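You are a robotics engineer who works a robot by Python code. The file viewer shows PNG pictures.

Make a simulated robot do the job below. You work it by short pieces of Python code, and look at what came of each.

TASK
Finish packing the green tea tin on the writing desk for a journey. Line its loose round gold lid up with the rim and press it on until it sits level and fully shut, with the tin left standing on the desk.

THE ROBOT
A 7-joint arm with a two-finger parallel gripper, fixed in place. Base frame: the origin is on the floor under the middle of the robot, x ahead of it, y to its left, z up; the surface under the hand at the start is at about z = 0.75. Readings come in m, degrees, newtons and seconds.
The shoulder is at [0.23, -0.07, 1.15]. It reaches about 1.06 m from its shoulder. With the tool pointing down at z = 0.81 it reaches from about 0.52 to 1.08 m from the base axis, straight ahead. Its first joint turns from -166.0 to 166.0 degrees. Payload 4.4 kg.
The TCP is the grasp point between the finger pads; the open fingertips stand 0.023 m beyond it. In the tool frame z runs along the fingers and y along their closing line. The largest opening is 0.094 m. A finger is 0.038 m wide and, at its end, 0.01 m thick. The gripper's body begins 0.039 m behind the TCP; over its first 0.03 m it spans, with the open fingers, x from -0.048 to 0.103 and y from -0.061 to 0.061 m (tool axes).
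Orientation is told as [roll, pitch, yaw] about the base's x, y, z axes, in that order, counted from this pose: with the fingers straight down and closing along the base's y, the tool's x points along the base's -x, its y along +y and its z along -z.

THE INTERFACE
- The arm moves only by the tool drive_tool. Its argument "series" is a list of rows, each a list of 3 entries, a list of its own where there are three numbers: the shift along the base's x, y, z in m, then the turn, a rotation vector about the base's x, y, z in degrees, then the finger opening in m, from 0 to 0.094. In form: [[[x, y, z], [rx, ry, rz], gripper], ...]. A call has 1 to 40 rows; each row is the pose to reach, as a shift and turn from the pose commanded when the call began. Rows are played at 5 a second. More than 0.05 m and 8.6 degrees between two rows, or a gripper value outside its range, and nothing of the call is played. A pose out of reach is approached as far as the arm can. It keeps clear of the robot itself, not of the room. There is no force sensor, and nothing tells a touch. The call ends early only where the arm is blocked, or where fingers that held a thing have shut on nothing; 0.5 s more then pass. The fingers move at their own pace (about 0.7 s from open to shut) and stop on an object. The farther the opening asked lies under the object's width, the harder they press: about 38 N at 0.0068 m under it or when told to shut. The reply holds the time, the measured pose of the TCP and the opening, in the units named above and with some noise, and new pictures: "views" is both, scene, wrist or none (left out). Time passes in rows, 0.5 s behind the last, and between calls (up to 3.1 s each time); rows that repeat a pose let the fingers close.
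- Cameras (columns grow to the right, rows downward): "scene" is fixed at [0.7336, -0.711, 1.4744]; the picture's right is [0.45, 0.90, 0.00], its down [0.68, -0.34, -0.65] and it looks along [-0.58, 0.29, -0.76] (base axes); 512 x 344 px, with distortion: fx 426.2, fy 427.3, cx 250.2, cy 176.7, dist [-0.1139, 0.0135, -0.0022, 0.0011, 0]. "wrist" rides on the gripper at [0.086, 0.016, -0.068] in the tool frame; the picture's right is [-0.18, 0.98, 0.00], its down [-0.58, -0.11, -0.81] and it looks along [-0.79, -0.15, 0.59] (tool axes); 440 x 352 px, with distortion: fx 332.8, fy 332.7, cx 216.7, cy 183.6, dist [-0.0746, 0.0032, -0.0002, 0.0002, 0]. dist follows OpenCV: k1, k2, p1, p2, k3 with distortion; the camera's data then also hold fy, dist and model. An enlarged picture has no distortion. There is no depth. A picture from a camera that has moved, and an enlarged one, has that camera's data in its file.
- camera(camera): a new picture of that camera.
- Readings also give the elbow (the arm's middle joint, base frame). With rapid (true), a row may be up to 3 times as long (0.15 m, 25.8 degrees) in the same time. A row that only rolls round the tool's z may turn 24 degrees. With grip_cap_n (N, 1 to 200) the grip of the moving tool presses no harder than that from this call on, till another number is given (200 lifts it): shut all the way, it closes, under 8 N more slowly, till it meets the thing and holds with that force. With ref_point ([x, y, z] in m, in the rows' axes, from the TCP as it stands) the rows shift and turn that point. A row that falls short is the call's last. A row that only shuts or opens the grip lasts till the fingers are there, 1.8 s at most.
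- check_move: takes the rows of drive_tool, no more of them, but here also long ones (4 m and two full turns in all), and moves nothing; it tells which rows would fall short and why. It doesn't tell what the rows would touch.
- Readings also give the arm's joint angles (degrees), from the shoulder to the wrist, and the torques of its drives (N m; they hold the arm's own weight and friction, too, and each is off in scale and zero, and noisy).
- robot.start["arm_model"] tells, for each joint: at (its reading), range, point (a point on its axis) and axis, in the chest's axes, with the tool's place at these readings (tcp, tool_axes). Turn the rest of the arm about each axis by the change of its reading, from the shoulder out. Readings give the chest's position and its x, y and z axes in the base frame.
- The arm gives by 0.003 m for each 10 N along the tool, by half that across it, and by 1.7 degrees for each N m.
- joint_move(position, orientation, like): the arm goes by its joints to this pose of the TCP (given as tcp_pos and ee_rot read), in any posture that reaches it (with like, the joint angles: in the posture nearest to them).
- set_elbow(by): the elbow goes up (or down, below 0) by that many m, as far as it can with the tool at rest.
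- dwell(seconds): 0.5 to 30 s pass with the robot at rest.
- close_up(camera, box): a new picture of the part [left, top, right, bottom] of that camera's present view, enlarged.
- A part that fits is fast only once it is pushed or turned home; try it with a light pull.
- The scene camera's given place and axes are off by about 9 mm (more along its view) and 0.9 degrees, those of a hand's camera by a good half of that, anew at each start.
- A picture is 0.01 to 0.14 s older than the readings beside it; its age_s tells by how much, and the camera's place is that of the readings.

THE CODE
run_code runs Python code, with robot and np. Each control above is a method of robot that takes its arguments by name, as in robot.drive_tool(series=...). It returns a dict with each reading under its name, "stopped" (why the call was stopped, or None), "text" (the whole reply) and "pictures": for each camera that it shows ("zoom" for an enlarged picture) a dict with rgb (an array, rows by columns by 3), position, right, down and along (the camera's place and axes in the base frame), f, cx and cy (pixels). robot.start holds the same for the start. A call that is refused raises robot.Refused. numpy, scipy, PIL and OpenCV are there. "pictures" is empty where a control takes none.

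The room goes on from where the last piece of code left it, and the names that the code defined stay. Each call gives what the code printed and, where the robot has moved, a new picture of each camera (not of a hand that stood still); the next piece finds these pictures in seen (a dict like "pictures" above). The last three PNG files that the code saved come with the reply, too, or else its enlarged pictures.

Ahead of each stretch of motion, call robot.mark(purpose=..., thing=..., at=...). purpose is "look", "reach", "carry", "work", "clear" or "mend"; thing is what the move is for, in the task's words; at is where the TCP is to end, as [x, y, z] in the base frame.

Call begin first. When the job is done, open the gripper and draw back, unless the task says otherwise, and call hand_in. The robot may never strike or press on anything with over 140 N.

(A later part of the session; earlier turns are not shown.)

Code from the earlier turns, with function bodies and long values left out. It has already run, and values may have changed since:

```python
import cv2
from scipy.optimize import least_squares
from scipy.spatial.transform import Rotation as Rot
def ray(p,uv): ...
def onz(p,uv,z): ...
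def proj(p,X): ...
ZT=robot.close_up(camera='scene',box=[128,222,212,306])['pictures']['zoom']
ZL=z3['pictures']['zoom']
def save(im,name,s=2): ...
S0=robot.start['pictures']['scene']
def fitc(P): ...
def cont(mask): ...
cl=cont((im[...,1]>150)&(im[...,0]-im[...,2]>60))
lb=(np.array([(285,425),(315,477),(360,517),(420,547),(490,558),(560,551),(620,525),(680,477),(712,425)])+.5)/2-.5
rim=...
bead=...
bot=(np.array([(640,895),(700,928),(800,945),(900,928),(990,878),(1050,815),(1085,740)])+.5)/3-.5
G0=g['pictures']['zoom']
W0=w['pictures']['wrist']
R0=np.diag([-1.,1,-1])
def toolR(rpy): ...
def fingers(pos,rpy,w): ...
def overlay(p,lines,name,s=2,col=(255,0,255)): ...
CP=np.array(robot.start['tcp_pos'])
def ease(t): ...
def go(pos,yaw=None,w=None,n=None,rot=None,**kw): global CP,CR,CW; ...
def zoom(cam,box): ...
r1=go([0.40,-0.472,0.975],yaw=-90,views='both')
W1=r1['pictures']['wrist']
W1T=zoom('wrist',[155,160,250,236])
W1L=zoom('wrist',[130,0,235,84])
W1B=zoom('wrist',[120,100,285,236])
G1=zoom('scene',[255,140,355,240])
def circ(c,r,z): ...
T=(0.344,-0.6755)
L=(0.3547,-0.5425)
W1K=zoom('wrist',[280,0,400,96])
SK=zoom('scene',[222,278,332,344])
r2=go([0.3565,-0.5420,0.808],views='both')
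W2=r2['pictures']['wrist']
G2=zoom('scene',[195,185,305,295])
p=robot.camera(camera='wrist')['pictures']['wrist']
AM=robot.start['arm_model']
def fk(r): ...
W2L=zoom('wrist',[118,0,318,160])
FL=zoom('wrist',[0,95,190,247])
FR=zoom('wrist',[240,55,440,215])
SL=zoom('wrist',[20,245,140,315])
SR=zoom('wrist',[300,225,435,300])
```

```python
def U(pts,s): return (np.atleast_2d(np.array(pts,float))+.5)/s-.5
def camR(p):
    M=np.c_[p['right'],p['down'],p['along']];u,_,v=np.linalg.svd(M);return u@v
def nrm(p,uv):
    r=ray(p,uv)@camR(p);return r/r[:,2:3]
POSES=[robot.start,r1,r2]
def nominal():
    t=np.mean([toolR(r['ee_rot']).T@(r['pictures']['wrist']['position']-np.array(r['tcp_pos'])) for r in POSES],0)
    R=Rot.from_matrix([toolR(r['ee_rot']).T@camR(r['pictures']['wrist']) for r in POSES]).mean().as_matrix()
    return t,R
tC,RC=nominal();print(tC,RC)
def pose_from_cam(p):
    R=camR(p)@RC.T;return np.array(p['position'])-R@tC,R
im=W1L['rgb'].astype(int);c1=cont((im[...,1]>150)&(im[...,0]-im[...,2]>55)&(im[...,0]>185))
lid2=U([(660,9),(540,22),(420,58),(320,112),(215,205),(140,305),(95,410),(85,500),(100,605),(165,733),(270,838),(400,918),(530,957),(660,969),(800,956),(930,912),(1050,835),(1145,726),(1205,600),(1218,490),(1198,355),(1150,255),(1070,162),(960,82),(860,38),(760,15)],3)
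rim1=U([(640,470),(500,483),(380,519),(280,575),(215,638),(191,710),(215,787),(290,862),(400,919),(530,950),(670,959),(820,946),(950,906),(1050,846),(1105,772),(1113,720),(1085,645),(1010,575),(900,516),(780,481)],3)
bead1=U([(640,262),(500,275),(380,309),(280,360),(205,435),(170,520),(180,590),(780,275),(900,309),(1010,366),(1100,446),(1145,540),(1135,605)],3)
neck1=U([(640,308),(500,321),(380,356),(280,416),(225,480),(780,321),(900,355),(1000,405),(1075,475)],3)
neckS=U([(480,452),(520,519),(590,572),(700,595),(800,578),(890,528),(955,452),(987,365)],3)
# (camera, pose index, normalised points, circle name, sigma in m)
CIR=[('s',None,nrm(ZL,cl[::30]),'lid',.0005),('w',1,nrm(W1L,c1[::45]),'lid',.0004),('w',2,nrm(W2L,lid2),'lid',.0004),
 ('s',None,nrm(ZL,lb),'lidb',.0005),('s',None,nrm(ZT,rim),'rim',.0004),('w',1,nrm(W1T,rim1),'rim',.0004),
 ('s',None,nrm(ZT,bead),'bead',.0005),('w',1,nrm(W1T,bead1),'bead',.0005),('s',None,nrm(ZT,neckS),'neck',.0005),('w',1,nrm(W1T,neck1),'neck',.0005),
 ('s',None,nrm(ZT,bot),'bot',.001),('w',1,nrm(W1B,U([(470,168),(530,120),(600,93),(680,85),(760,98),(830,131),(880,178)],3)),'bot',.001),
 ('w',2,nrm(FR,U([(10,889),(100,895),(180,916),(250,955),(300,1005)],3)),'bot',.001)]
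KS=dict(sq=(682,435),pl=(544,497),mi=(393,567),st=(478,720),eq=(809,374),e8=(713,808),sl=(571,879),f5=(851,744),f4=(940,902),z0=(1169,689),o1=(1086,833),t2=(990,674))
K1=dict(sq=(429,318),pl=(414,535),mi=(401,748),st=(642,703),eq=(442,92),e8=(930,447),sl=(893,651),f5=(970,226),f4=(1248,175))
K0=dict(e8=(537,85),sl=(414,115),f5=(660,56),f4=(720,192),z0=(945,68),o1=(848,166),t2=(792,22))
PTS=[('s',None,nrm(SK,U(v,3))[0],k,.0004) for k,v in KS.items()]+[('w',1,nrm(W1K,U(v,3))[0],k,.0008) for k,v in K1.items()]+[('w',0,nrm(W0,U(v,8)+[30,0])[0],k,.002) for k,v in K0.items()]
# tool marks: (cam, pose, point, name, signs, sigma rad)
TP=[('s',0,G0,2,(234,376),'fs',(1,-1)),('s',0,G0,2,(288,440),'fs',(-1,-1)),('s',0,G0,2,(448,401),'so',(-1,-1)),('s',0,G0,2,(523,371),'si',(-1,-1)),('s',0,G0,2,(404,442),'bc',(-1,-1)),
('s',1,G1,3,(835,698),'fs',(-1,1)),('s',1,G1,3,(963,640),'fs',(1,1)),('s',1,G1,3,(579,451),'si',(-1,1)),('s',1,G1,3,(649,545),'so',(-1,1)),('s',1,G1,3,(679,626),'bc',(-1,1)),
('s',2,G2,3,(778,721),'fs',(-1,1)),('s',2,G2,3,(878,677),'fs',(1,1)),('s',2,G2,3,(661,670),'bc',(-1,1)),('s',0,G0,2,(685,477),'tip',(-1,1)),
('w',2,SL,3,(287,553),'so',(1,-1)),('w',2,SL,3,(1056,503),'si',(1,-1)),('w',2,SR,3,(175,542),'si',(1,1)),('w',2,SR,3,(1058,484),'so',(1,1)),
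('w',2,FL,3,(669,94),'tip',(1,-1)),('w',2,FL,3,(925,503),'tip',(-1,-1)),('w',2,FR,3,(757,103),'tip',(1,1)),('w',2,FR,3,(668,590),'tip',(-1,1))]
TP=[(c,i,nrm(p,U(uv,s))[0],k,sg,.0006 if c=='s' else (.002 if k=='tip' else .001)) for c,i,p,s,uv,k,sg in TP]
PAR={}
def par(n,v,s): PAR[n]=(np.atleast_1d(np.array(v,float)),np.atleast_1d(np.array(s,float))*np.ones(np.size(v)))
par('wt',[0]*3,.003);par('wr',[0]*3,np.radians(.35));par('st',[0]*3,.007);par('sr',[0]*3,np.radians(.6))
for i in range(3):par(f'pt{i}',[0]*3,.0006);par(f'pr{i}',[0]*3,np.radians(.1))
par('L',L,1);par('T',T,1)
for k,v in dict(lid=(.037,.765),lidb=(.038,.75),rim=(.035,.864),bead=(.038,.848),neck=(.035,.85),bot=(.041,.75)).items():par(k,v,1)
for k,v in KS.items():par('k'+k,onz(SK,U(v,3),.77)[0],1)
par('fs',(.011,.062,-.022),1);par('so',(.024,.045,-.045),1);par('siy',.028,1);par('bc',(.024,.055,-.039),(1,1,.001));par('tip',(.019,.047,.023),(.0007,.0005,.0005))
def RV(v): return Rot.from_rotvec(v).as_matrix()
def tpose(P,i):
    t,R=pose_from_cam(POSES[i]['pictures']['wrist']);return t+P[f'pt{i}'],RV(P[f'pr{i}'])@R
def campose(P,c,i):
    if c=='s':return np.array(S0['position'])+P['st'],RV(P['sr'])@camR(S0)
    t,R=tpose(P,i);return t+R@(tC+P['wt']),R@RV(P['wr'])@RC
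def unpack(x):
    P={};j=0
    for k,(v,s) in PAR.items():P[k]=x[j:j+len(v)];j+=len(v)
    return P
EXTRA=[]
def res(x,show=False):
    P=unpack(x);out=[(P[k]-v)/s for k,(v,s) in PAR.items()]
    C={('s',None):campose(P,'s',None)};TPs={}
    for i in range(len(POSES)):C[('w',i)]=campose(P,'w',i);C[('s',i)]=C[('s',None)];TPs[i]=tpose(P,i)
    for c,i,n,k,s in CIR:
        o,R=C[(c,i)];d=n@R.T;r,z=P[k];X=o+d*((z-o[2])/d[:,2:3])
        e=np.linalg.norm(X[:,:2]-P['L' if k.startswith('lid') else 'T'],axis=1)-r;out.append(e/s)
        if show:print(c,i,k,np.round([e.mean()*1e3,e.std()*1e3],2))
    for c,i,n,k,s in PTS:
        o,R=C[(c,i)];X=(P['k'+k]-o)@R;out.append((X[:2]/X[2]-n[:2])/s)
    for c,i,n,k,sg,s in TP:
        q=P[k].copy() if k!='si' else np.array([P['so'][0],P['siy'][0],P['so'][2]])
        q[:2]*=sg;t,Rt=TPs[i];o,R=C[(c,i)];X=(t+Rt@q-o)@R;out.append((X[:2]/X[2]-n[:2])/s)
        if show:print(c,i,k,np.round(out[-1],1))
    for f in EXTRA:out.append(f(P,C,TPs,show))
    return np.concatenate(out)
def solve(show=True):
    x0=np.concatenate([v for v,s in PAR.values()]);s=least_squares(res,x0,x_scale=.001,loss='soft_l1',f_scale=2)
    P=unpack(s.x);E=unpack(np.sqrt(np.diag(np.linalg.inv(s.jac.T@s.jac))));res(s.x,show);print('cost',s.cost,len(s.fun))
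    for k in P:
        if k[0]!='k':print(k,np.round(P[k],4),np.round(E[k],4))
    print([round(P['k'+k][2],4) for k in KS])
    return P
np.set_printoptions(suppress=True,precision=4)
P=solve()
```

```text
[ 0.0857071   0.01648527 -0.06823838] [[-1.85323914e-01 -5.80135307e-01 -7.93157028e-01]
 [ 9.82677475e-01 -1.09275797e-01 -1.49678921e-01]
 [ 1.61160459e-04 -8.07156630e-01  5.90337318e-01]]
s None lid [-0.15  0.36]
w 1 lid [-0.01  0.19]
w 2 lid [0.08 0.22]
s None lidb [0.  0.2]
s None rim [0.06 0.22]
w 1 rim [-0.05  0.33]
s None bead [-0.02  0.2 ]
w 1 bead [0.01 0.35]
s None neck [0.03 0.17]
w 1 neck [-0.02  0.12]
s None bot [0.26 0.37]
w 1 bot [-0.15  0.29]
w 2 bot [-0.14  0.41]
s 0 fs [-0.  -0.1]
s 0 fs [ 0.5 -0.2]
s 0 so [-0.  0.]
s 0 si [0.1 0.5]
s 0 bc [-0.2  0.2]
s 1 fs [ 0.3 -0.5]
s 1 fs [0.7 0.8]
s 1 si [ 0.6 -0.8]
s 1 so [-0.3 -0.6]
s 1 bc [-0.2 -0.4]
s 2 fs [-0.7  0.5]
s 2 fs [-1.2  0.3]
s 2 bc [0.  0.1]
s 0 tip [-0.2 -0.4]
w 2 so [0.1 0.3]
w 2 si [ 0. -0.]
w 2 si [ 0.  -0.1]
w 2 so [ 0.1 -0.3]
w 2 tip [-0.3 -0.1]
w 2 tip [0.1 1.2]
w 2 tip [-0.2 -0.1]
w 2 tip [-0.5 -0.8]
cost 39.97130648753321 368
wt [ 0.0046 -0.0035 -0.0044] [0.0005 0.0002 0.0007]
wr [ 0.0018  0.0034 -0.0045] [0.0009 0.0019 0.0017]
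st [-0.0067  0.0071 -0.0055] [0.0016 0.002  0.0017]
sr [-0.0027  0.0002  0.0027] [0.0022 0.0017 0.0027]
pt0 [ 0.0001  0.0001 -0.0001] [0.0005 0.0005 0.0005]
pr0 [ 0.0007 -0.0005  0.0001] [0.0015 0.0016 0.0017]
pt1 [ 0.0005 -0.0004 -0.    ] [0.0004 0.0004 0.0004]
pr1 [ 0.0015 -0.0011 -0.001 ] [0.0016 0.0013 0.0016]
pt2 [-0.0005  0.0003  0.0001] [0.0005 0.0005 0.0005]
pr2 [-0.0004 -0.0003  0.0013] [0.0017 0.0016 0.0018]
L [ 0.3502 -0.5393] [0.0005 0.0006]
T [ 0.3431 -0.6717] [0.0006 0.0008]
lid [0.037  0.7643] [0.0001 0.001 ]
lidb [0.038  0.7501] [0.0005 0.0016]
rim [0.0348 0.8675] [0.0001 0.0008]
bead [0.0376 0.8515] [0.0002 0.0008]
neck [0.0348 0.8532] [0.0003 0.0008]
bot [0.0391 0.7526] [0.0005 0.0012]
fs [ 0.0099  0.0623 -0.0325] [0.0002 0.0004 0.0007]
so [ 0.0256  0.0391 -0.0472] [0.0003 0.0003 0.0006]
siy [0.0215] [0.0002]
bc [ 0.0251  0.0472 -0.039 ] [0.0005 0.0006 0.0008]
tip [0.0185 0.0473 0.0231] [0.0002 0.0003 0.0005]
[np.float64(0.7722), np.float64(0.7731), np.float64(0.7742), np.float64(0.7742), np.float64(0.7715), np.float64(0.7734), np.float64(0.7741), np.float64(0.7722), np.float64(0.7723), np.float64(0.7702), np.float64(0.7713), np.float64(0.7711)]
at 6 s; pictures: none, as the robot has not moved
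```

```python
t,R=tpose(P,2);print(t,Rot.from_matrix(R@R0).as_euler('xyz',degrees=True))
OFF=CP-t;print(OFF)
tg=np.array([P['L'][0],P['L'][1],0.7765])
robot.mark(purpose='reach',thing='gold lid',at=tg.round(4).tolist())
r3a=go(tg+OFF,n=5)
t3,_=pose_from_cam(robot.camera(camera='wrist')['pictures']['wrist']);print(t3)
if r3a['stopped'] is None and np.linalg.norm(t3-tg)<0.003:
    r3=robot.drive_tool(series=[[[0,0,0],[0,0,0],0.0]],views='both');CW=0.0;print(r3['text'])
    print(pose_from_cam(r3['pictures']['wrist'])[0])
    G3=zoom('scene',[195,195,295,295]);W3L=zoom('wrist',[80,20,380,240]);save(G3['rgb'],'g.png',3);save(W3L['rgb'],'w.png',3)
```

```text
[ 0.3535 -0.5414  0.8085] [  0.1693   0.0666 -89.7252]
[ 0.003  -0.0006 -0.0005]
time: 7.5
tcp_pos: [0.3518, -0.5391, 0.7763]
ee_rot: [0.1, 0.0, -89.8]
width: 0.094
joint angles: [73.8, 57.6, -2.1, 118.9, 29.0, 3.9, -14.0]
joint torques: [0.19, -22.42, 0.4, -2.13, 0.0, -0.08, 0.18]
elbow: [0.3438, -0.4719, 1.365]
joints allow a turn about the tool's z of: [230.0, -260.0]
chest position: [0.2328, -0.0015, 1.1492]
chest axes: [[1.0, 0.0001, -0.001], [-0.0001, 1.0, 0.0013], [0.001, -0.0013, 1.0]]
[ 0.3511 -0.5403  0.7762]
time: 8.7
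tcp_pos: [0.3522, -0.5389, 0.7767]
ee_rot: [0.0, 0.2, -89.9]
width: 0.0741
joint angles: [73.5, 57.5, -2.4, 118.9, 29.0, 4.2, -13.8]
joint torques: [-0.5, -21.83, -0.57, -2.67, 0.15, -0.09, 0.21]
elbow: [0.3462, -0.4686, 1.3653]
joints allow a turn about the tool's z of: [230.0, -260.0]
chest position: [0.2328, -0.0015, 1.1492]
chest axes: [[1.0, 0.0, -0.001], [0.0, 1.0, 0.0013], [0.001, -0.0013, 1.0]]
[ 0.3509 -0.5405  0.7771]
at 9 s; pictures: scene, wrist, g.png, w.png
```

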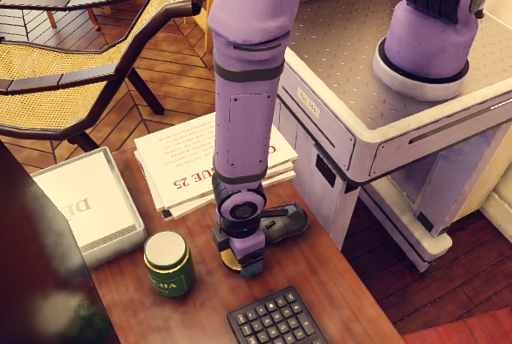

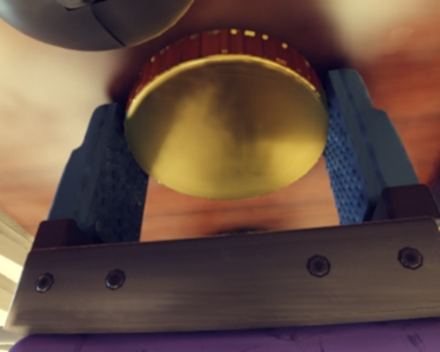

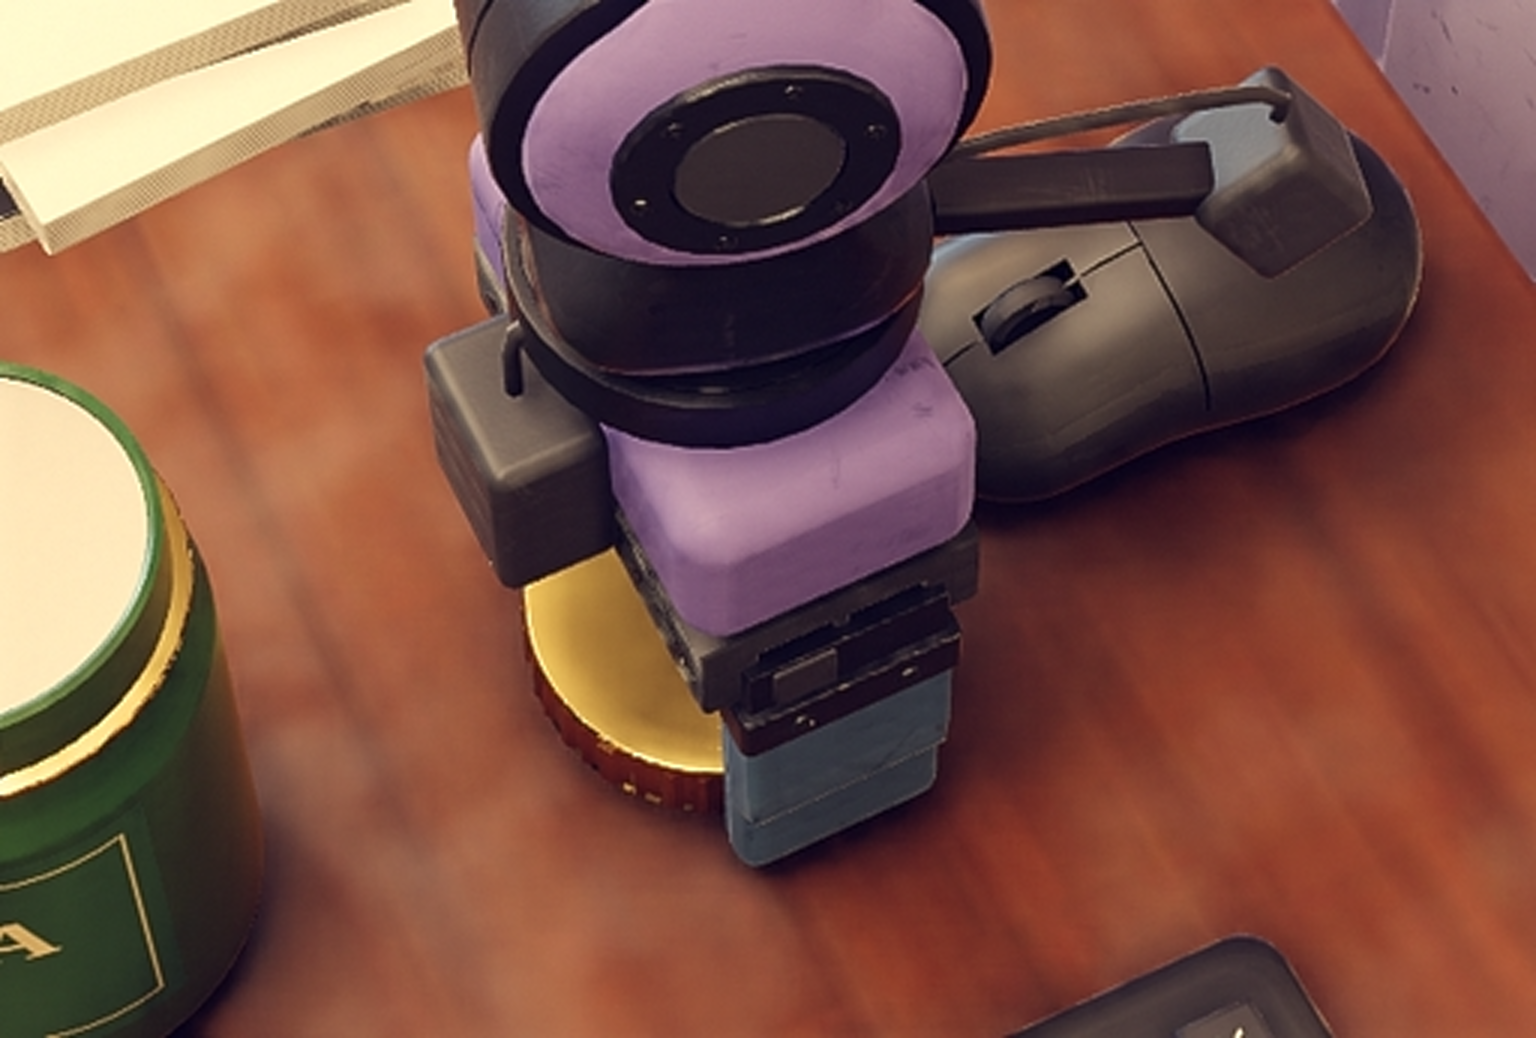

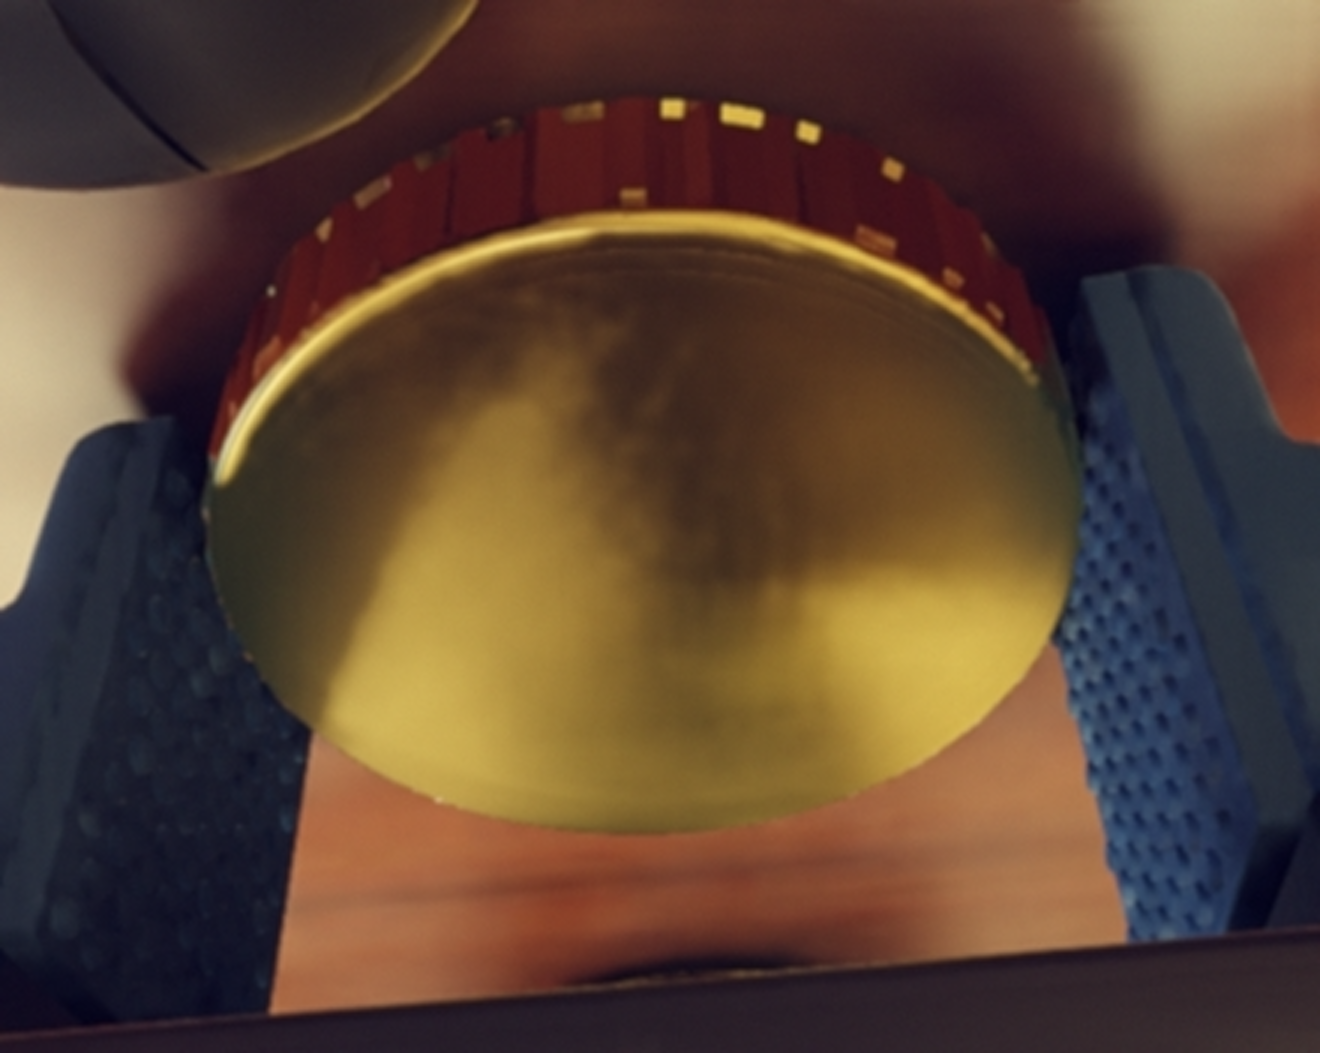

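```python
lid3=U([(660,209),(540,220),(430,256),(330,318),(255,392),(215,470),(209,540),(243,640),(320,731),(440,799),(550,826),(660,833),(770,819),(870,786),(970,729),(1050,646),(1080,545),(1035,372),(950,293),(860,245),(770,218)],3)
lid3b=U([(660,97),(580,103),(500,119),(425,148),(365,182),(320,220),(740,103),(812,121),(898,160),(990,230)],3)
def intool(p,uv,z):
    d=nrm(p,uv)@(RV(P['wr'])@RC).T;o=tC+P['wt'];return o+d*((z-o[2])/d[:,2:3])
for z in (0.011,0.012,0.013,0.014):print(z,fitc(intool(W3L,lid3,z)))
c=fitc(intool(W3L,lid3,0.0125))[0]
for z in (0.025,0.026,0.027,0.028):print(z,np.linalg.norm(intool(W3L,lid3b,z)[:,:2]-c,axis=1).mean())
t3,R3=pose_from_cam(r3['pictures']['wrist'])
lo=R3@np.array([c[0],c[1],0.026]);print(lo)
hover=np.array([P['T'][0]-lo[0],P['T'][1]-lo[1],0.911]);print(hover)
OFF=CP-t3;print(OFF)
d=hover-t3
B=np.array([[0,0,0],[0,0,0.16],[d[0]*.3,d[1]*.3,0.17],[d[0],d[1],0.17],d])
from math import comb
def bez(B,t):n=len(B)-1;return sum(comb(n,i)*t**i*(1-t)**(n-i)*B[i] for i in range(n+1))
ts=np.linspace(0,1,400);pp=np.array([bez(B,t) for t in ts]);s=np.r_[0,np.cumsum(np.linalg.norm(np.diff(pp,axis=0),axis=1))]
N=15;path=np.array([bez(B,np.interp(ease(i/N)*s[-1],s,ts)) for i in range(1,N+1)])
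clear=[max(np.linalg.norm((t3+q+lo)[:2]-P['T'])-0.081,(t3+q+lo)[2]-0.8675) for q in path];print(np.round(clear,3))
rows=[[q.tolist(),[0,0,0],0.0] for q in path]
print(robot.check_move(series=rows)['text'])
if min(clear)>0.014 and np.linalg.norm(c)<0.005:
    robot.mark(purpose='carry',thing='gold lid',at=[round(hover[0],4),round(hover[1],4),0.894])
    r4=robot.drive_tool(series=rows,views='both');CP=CP+d;print(r4['text']);print(pose_from_cam(r4['pictures']['wrist'])[0])
    G4=zoom('scene',[120,195,215,290]);W4L=zoom('wrist',[80,0,380,220]);save(G4['rgb'],'g.png',3);save(W4L['rgb'],'w.png',3)
```

```text
0.011 (array([0.0019, 0.0005]), np.float64(0.03655022179432068), np.float64(0.00018539739658970497))
0.012 (array([0.0008, 0.0003]), np.float64(0.03698701046439572), np.float64(0.00018761296405595633))
0.013 (array([-0.0002,  0.0002]), np.float64(0.03742379913447079), np.float64(0.0001898285315222093))
0.014 (array([-0.0013,  0.    ]), np.float64(0.0378605878045458), np.float64(0.00019204409898846285))
0.025 0.038168539902133626
0.026 0.03772519223940303
0.027 0.037286145511791886
0.028 0.03685152339112367
[ 0.0002  0.0004 -0.026 ]
[ 0.3429 -0.6722  0.911 ]
[ 0.0023  0.0005 -0.0011]
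[0.051 0.051 0.05  0.049 0.047 0.042 0.034 0.022 0.037 0.043 0.043 0.038
 0.029 0.021 0.018]
every row is in reach
time: 12.1
tcp_pos: [0.3431, -0.6718, 0.912]
ee_rot: [0.0, 0.1, -89.9]
width: 0.0741
joint angles: [68.0, 49.0, -15.6, 103.3, 23.3, 30.9, -8.7]
joint torques: [0.48, -23.21, -1.53, -8.04, 0.17, 0.02, 0.17]
elbow: [0.3636, -0.4249, 1.4242]
joints allow a turn about the tool's z of: [210.0, -230.0]
chest position: [0.2328, -0.0016, 1.1492]
chest axes: [[1.0, 0.0, -0.001], [0.0, 1.0, 0.0014], [0.001, -0.0014, 1.0]]
[ 0.3432 -0.6705  0.9126]
at 12 s; pictures: scene, wrist, g.png, w.png
```

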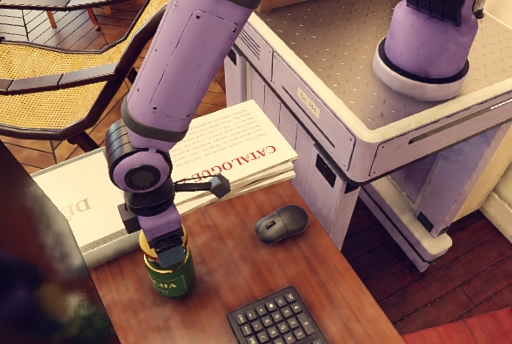

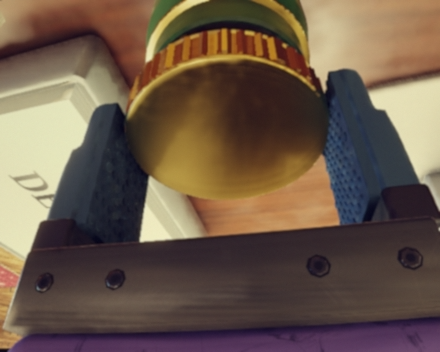

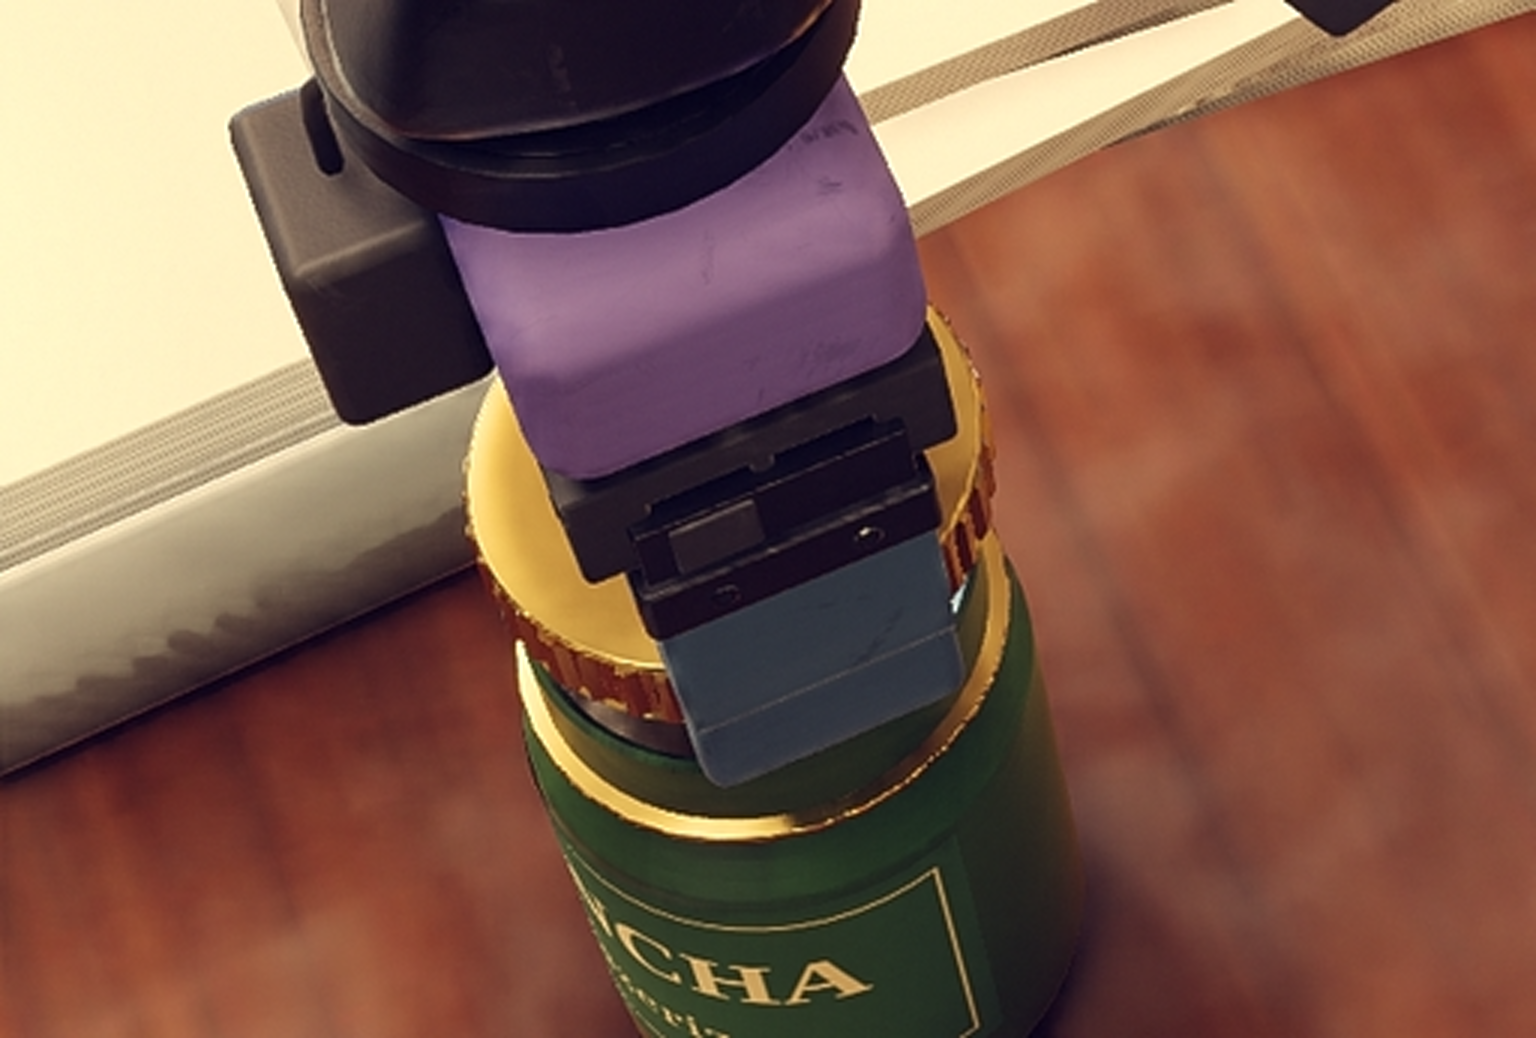

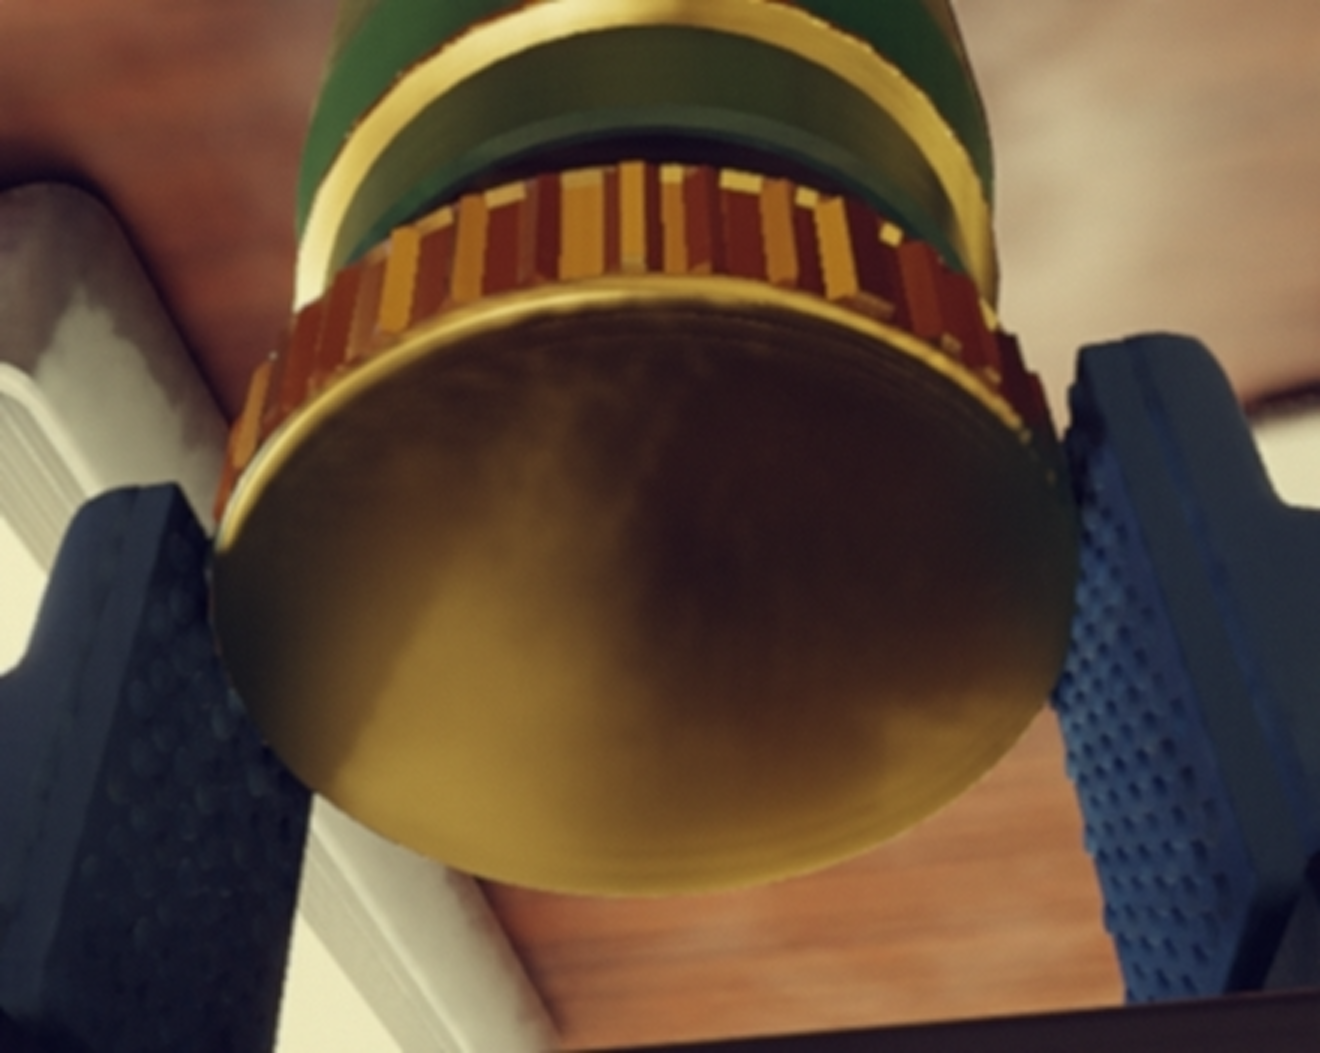

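```python
POSES.append(r4);par('pt3',[0]*3,.0007);par('pr3',[0]*3,np.radians(.1))
def refine(p,pts,cen,R=2.5):
    im=cv2.GaussianBlur(p['rgb'].astype(np.float32),(0,0),0.7);out=[]
    for q in pts:
        n=q-cen;n/=np.linalg.norm(n);tt=np.array([-n[1],n[0]]);s=np.arange(-R,R+.01,.1)
        v=0
        for k in (-1,0,1):
            X=(q+k*tt+s[:,None]*n).astype(np.float32);v=v+cv2.remap(im,X[None,:,0],X[None,:,1],cv2.INTER_CUBIC)[0]
        g=np.linalg.norm(v[10:]-v[:-10],axis=1);out.append(q+n*s[5+np.argmax(g)])
    return np.array(out)
neck4=refine(W4L,U([(660,25),(580,33),(510,56),(440,100),(385,155),(345,220),(328,275),(740,36),(810,62),(870,105),(920,160),(950,220)],3),np.array([215,110.]))
bead4=refine(W4L,U([(520,6),(460,36),(400,78),(350,135),(315,200),(298,270),(830,25),(890,68),(940,122),(975,185),(993,250)],3),np.array([215,100.]))
lid4=refine(W4L,U([(660,276),(550,286),(430,324),(330,386),(260,455),(220,535),(330,802),(400,844),(500,880),(580,893),(660,896),(760,884),(860,854),(950,806),(1020,748)],3),np.array([215,195.]))
lid4s=refine(G4,U([(492,386),(475,430),(467,480),(475,540),(502,593),(545,632),(600,659),(650,670),(938,312),(962,350),(979,400),(980,450),(966,500)],3),np.array([241,148.]))
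bead4s=refine(G4,U([(517,670),(535,735),(585,793),(660,831),(740,841),(820,828),(900,788),(965,728),(1003,655),(1010,595)],3),np.array([255,212.]))
CIR+= [('w',3,nrm(W4L,neck4),'neck',.0004),('w',3,nrm(W4L,bead4),'bead',.0005),('s',None,nrm(G4,bead4s),'bead',.0005)]
par('LH',[0,0,.0125],1);par('Ltilt',[0,0],.01)
D4=[('w',nrm(W4L,lid4)),('s',nrm(G4,lid4s))];FS4=[(nrm(G4,U((727,597),3))[0],-1),(nrm(G4,U((869,536),3))[0],1)]
def ex4(P,C,TPs,show):
    t,Rt=TPs[3];out=[];Rl=Rt@RV([*P['Ltilt'],0]);cl_=t+Rt@P['LH']
    for c,n in D4:
        o,R=C[(c,3)];o=(o-cl_)@Rl;d=n@R.T@Rl;X=o-d*o[2]/d[:,2:3];e=np.linalg.norm(X[:,:2],axis=1)-P['lid'][0];out.append(e/.0004)
        if show:print('held',c,np.round(e*1e3,1))
    for n,sg in FS4:
        q=P['fs']*[sg,1,1]-[0,(0.094-0.0741)/2,0];o,R=C[('s',3)];X=(t+Rt@q-o)@R;out.append((X[:2]/X[2]-n[:2])/.0007)
        if show:print('fs4',out[-1])
    return np.concatenate(out)
EXTRA[:]=[ex4]
P=solve()
t4,R4=tpose(P,3);print('tcp',t4,Rot.from_matrix(R4@R0).as_euler('xyz',degrees=True));lc=t4+R4@P['LH'];print('lid top',lc,'offset',lc[:2]-P['T'])
```

```text
s None lid [-0.21  0.35]
w 1 lid [-0.06  0.19]
w 2 lid [0.08 0.23]
s None lidb [0.   0.22]
s None rim [0.04 0.22]
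w 1 rim [-0.03  0.33]
s None bead [0.01 0.2 ]
w 1 bead [0.06 0.36]
s None neck [0.04 0.18]
w 1 neck [-0.04  0.11]
s None bot [0.27 0.36]
w 1 bot [-0.15  0.3 ]
w 2 bot [-0.16  0.43]
w 3 neck [0.   0.06]
w 3 bead [-0.06  0.19]
s None bead [-0.02  0.18]
s 0 fs [-0.1 -0.1]
s 0 fs [ 0.5 -0.1]
s 0 so [ 0.  -0.1]
s 0 si [0.1 0.4]
s 0 bc [-0.2  0.2]
s 1 fs [ 0.3 -0.3]
s 1 fs [0.8 0.9]
s 1 si [ 0.5 -0.9]
s 1 so [-0.3 -0.6]
s 1 bc [-0.2 -0.4]
s 2 fs [-0.7  0.5]
s 2 fs [-1.   0.4]
s 2 bc [0.  0.1]
s 0 tip [-0.2 -0.3]
w 2 so [0.1 0.2]
w 2 si [ 0.1 -0.1]
w 2 si [ 0.1 -0. ]
w 2 so [ 0.1 -0.2]
w 2 tip [-0.3 -0.2]
w 2 tip [0.1 1.1]
w 2 tip [-0.2 -0. ]
w 2 tip [-0.6 -0.7]
held w [ 0.3  0.2 -0.4 -0.4  0.2  0.2 -0.1 -0.   0.4  0.6 -0.8 -0.5 -0.2  0.1
  0.6]
held s [ 0.5  0.4  0.2  0.2 -0.  -0.   0.  -0.2 -0.1 -0.3  0.3  0.4  0.4]
fs4 [-0.111  -0.8031]
fs4 [-0.1723  0.0146]
cost 53.76759178391421 444
wt [ 0.0048 -0.0035 -0.0045] [0.0004 0.0002 0.0006]
wr [ 0.0018  0.0028 -0.0049] [0.0009 0.0017 0.0017]
st [-0.0063  0.0067 -0.005 ] [0.0014 0.0017 0.0014]
sr [-0.0025  0.0001  0.0029] [0.002  0.0016 0.0024]
pt0 [ 0.0001  0.0001 -0.    ] [0.0005 0.0005 0.0005]
pr0 [ 0.0005 -0.0006  0.0001] [0.0014 0.0016 0.0017]
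pt1 [ 0.0006 -0.0006  0.0001] [0.0004 0.0004 0.0004]
pr1 [ 0.0017 -0.0012 -0.0007] [0.0016 0.0013 0.0015]
pt2 [-0.0004  0.0001  0.0002] [0.0004 0.0004 0.0005]
pr2 [-0.0004 -0.0004  0.0013] [0.0017 0.0016 0.0018]
L [ 0.3504 -0.5396] [0.0004 0.0005]
T [ 0.3434 -0.672 ] [0.0005 0.0006]
lid [0.0371 0.7642] [0.0001 0.0009]
lidb [0.038  0.7501] [0.0005 0.0016]
rim [0.0349 0.8677] [0.0001 0.0007]
bead [0.0377 0.8517] [0.0001 0.0008]
neck [0.0348 0.8533] [0.0002 0.0008]
bot [0.0391 0.7527] [0.0005 0.0011]
fs [ 0.0099  0.0624 -0.0325] [0.0001 0.0004 0.0007]
so [ 0.0257  0.0392 -0.0473] [0.0003 0.0002 0.0006]
siy [0.0215] [0.0001]
bc [ 0.0251  0.0472 -0.039 ] [0.0005 0.0006 0.0008]
tip [0.0185 0.0474 0.0231] [0.0002 0.0002 0.0005]
pt3 [-0.0004  0.0003 -0.0003] [0.0005 0.0005 0.0005]
pr3 [-0.0001  0.0007  0.    ] [0.0017 0.0017 0.0017]
LH [-0.0001 -0.      0.013 ] [0.0003 0.0002 0.0006]
Ltilt [ 0.0093 -0.0058] [0.006  0.0058]
[np.float64(0.7722), np.float64(0.7731), np.float64(0.7743), np.float64(0.7743), np.float64(0.7715), np.float64(0.7734), np.float64(0.7742), np.float64(0.7722), np.float64(0.7723), np.float64(0.7702), np.float64(0.7713), np.float64(0.771)]
tcp [ 0.3428 -0.6702  0.9123] [ -0.0383   0.2244 -89.8183]
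lid top [ 0.3428 -0.6702  0.8993] offset [-0.0006  0.0018]
at 12 s; pictures: none, as the robot has not moved
```

```python
r5=go(CP+[0.0005,-0.0015,-0.0145],n=4,views='both')
def corr(p,wrist):
    q=dict(p)
    if wrist:
        t,R=pose_from_cam(p);t=t+P['pt3'];R=RV(P['pr3'])@R;o,Rc=t+R@(tC+P['wt']),R@RV(P['wr'])@RC
    else:o,Rc=campose(P,'s',None)
    q.update(position=o,right=Rc[:,0],down=Rc[:,1],along=Rc[:,2]);return q
def state(draw=True):
    G=zoom('scene',[128,222,212,306]);W=zoom('wrist',[80,0,380,220])
    t,R=pose_from_cam(W);t=t+P['pt3'];R=RV(P['pr3'])@R;lc=t+R@P['LH']
    print('cmd',CP,'tcp',t,Rot.from_matrix(R@R0).as_euler('xyz',degrees=True),'lid top',lc,'offset',lc[:2]-P['T'])
    Ls=[circ(P['T'],*P['bead']),circ(P['T'],*P['neck']),circ(lc,P['lid'][0],lc[2])] if draw else []
    overlay(corr(G,0),Ls,'g.png',3);overlay(corr(W,1),Ls,'w.png',3);return G,W
G5,W5=state()
```

```text
time: 13.3
tcp_pos: [0.3434, -0.6717, 0.8968]
ee_rot: [0.0, 0.2, -89.9]
width: 0.0741
joint angles: [68.3, 50.6, -15.0, 102.8, 23.7, 29.9, -8.9]
joint torques: [0.43, -23.09, -2.29, -7.91, 0.12, 0.06, 0.17]
elbow: [0.3625, -0.4327, 1.4144]
joints allow a turn about the tool's z of: [210.0, -230.0]
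chest position: [0.2328, -0.0016, 1.1492]
chest axes: [[1.0, 0.0, -0.001], [0.0, 1.0, 0.0013], [0.001, -0.0013, 1.0]]
cmd [ 0.3457 -0.6731  0.8954] tcp [ 0.3429 -0.6728  0.8971] [ -0.0777   0.1408 -89.8632] lid top [ 0.3429 -0.6728  0.8841] offset [-0.0005 -0.0008]
at 13 s; pictures: scene, wrist, g.png, w.png
```

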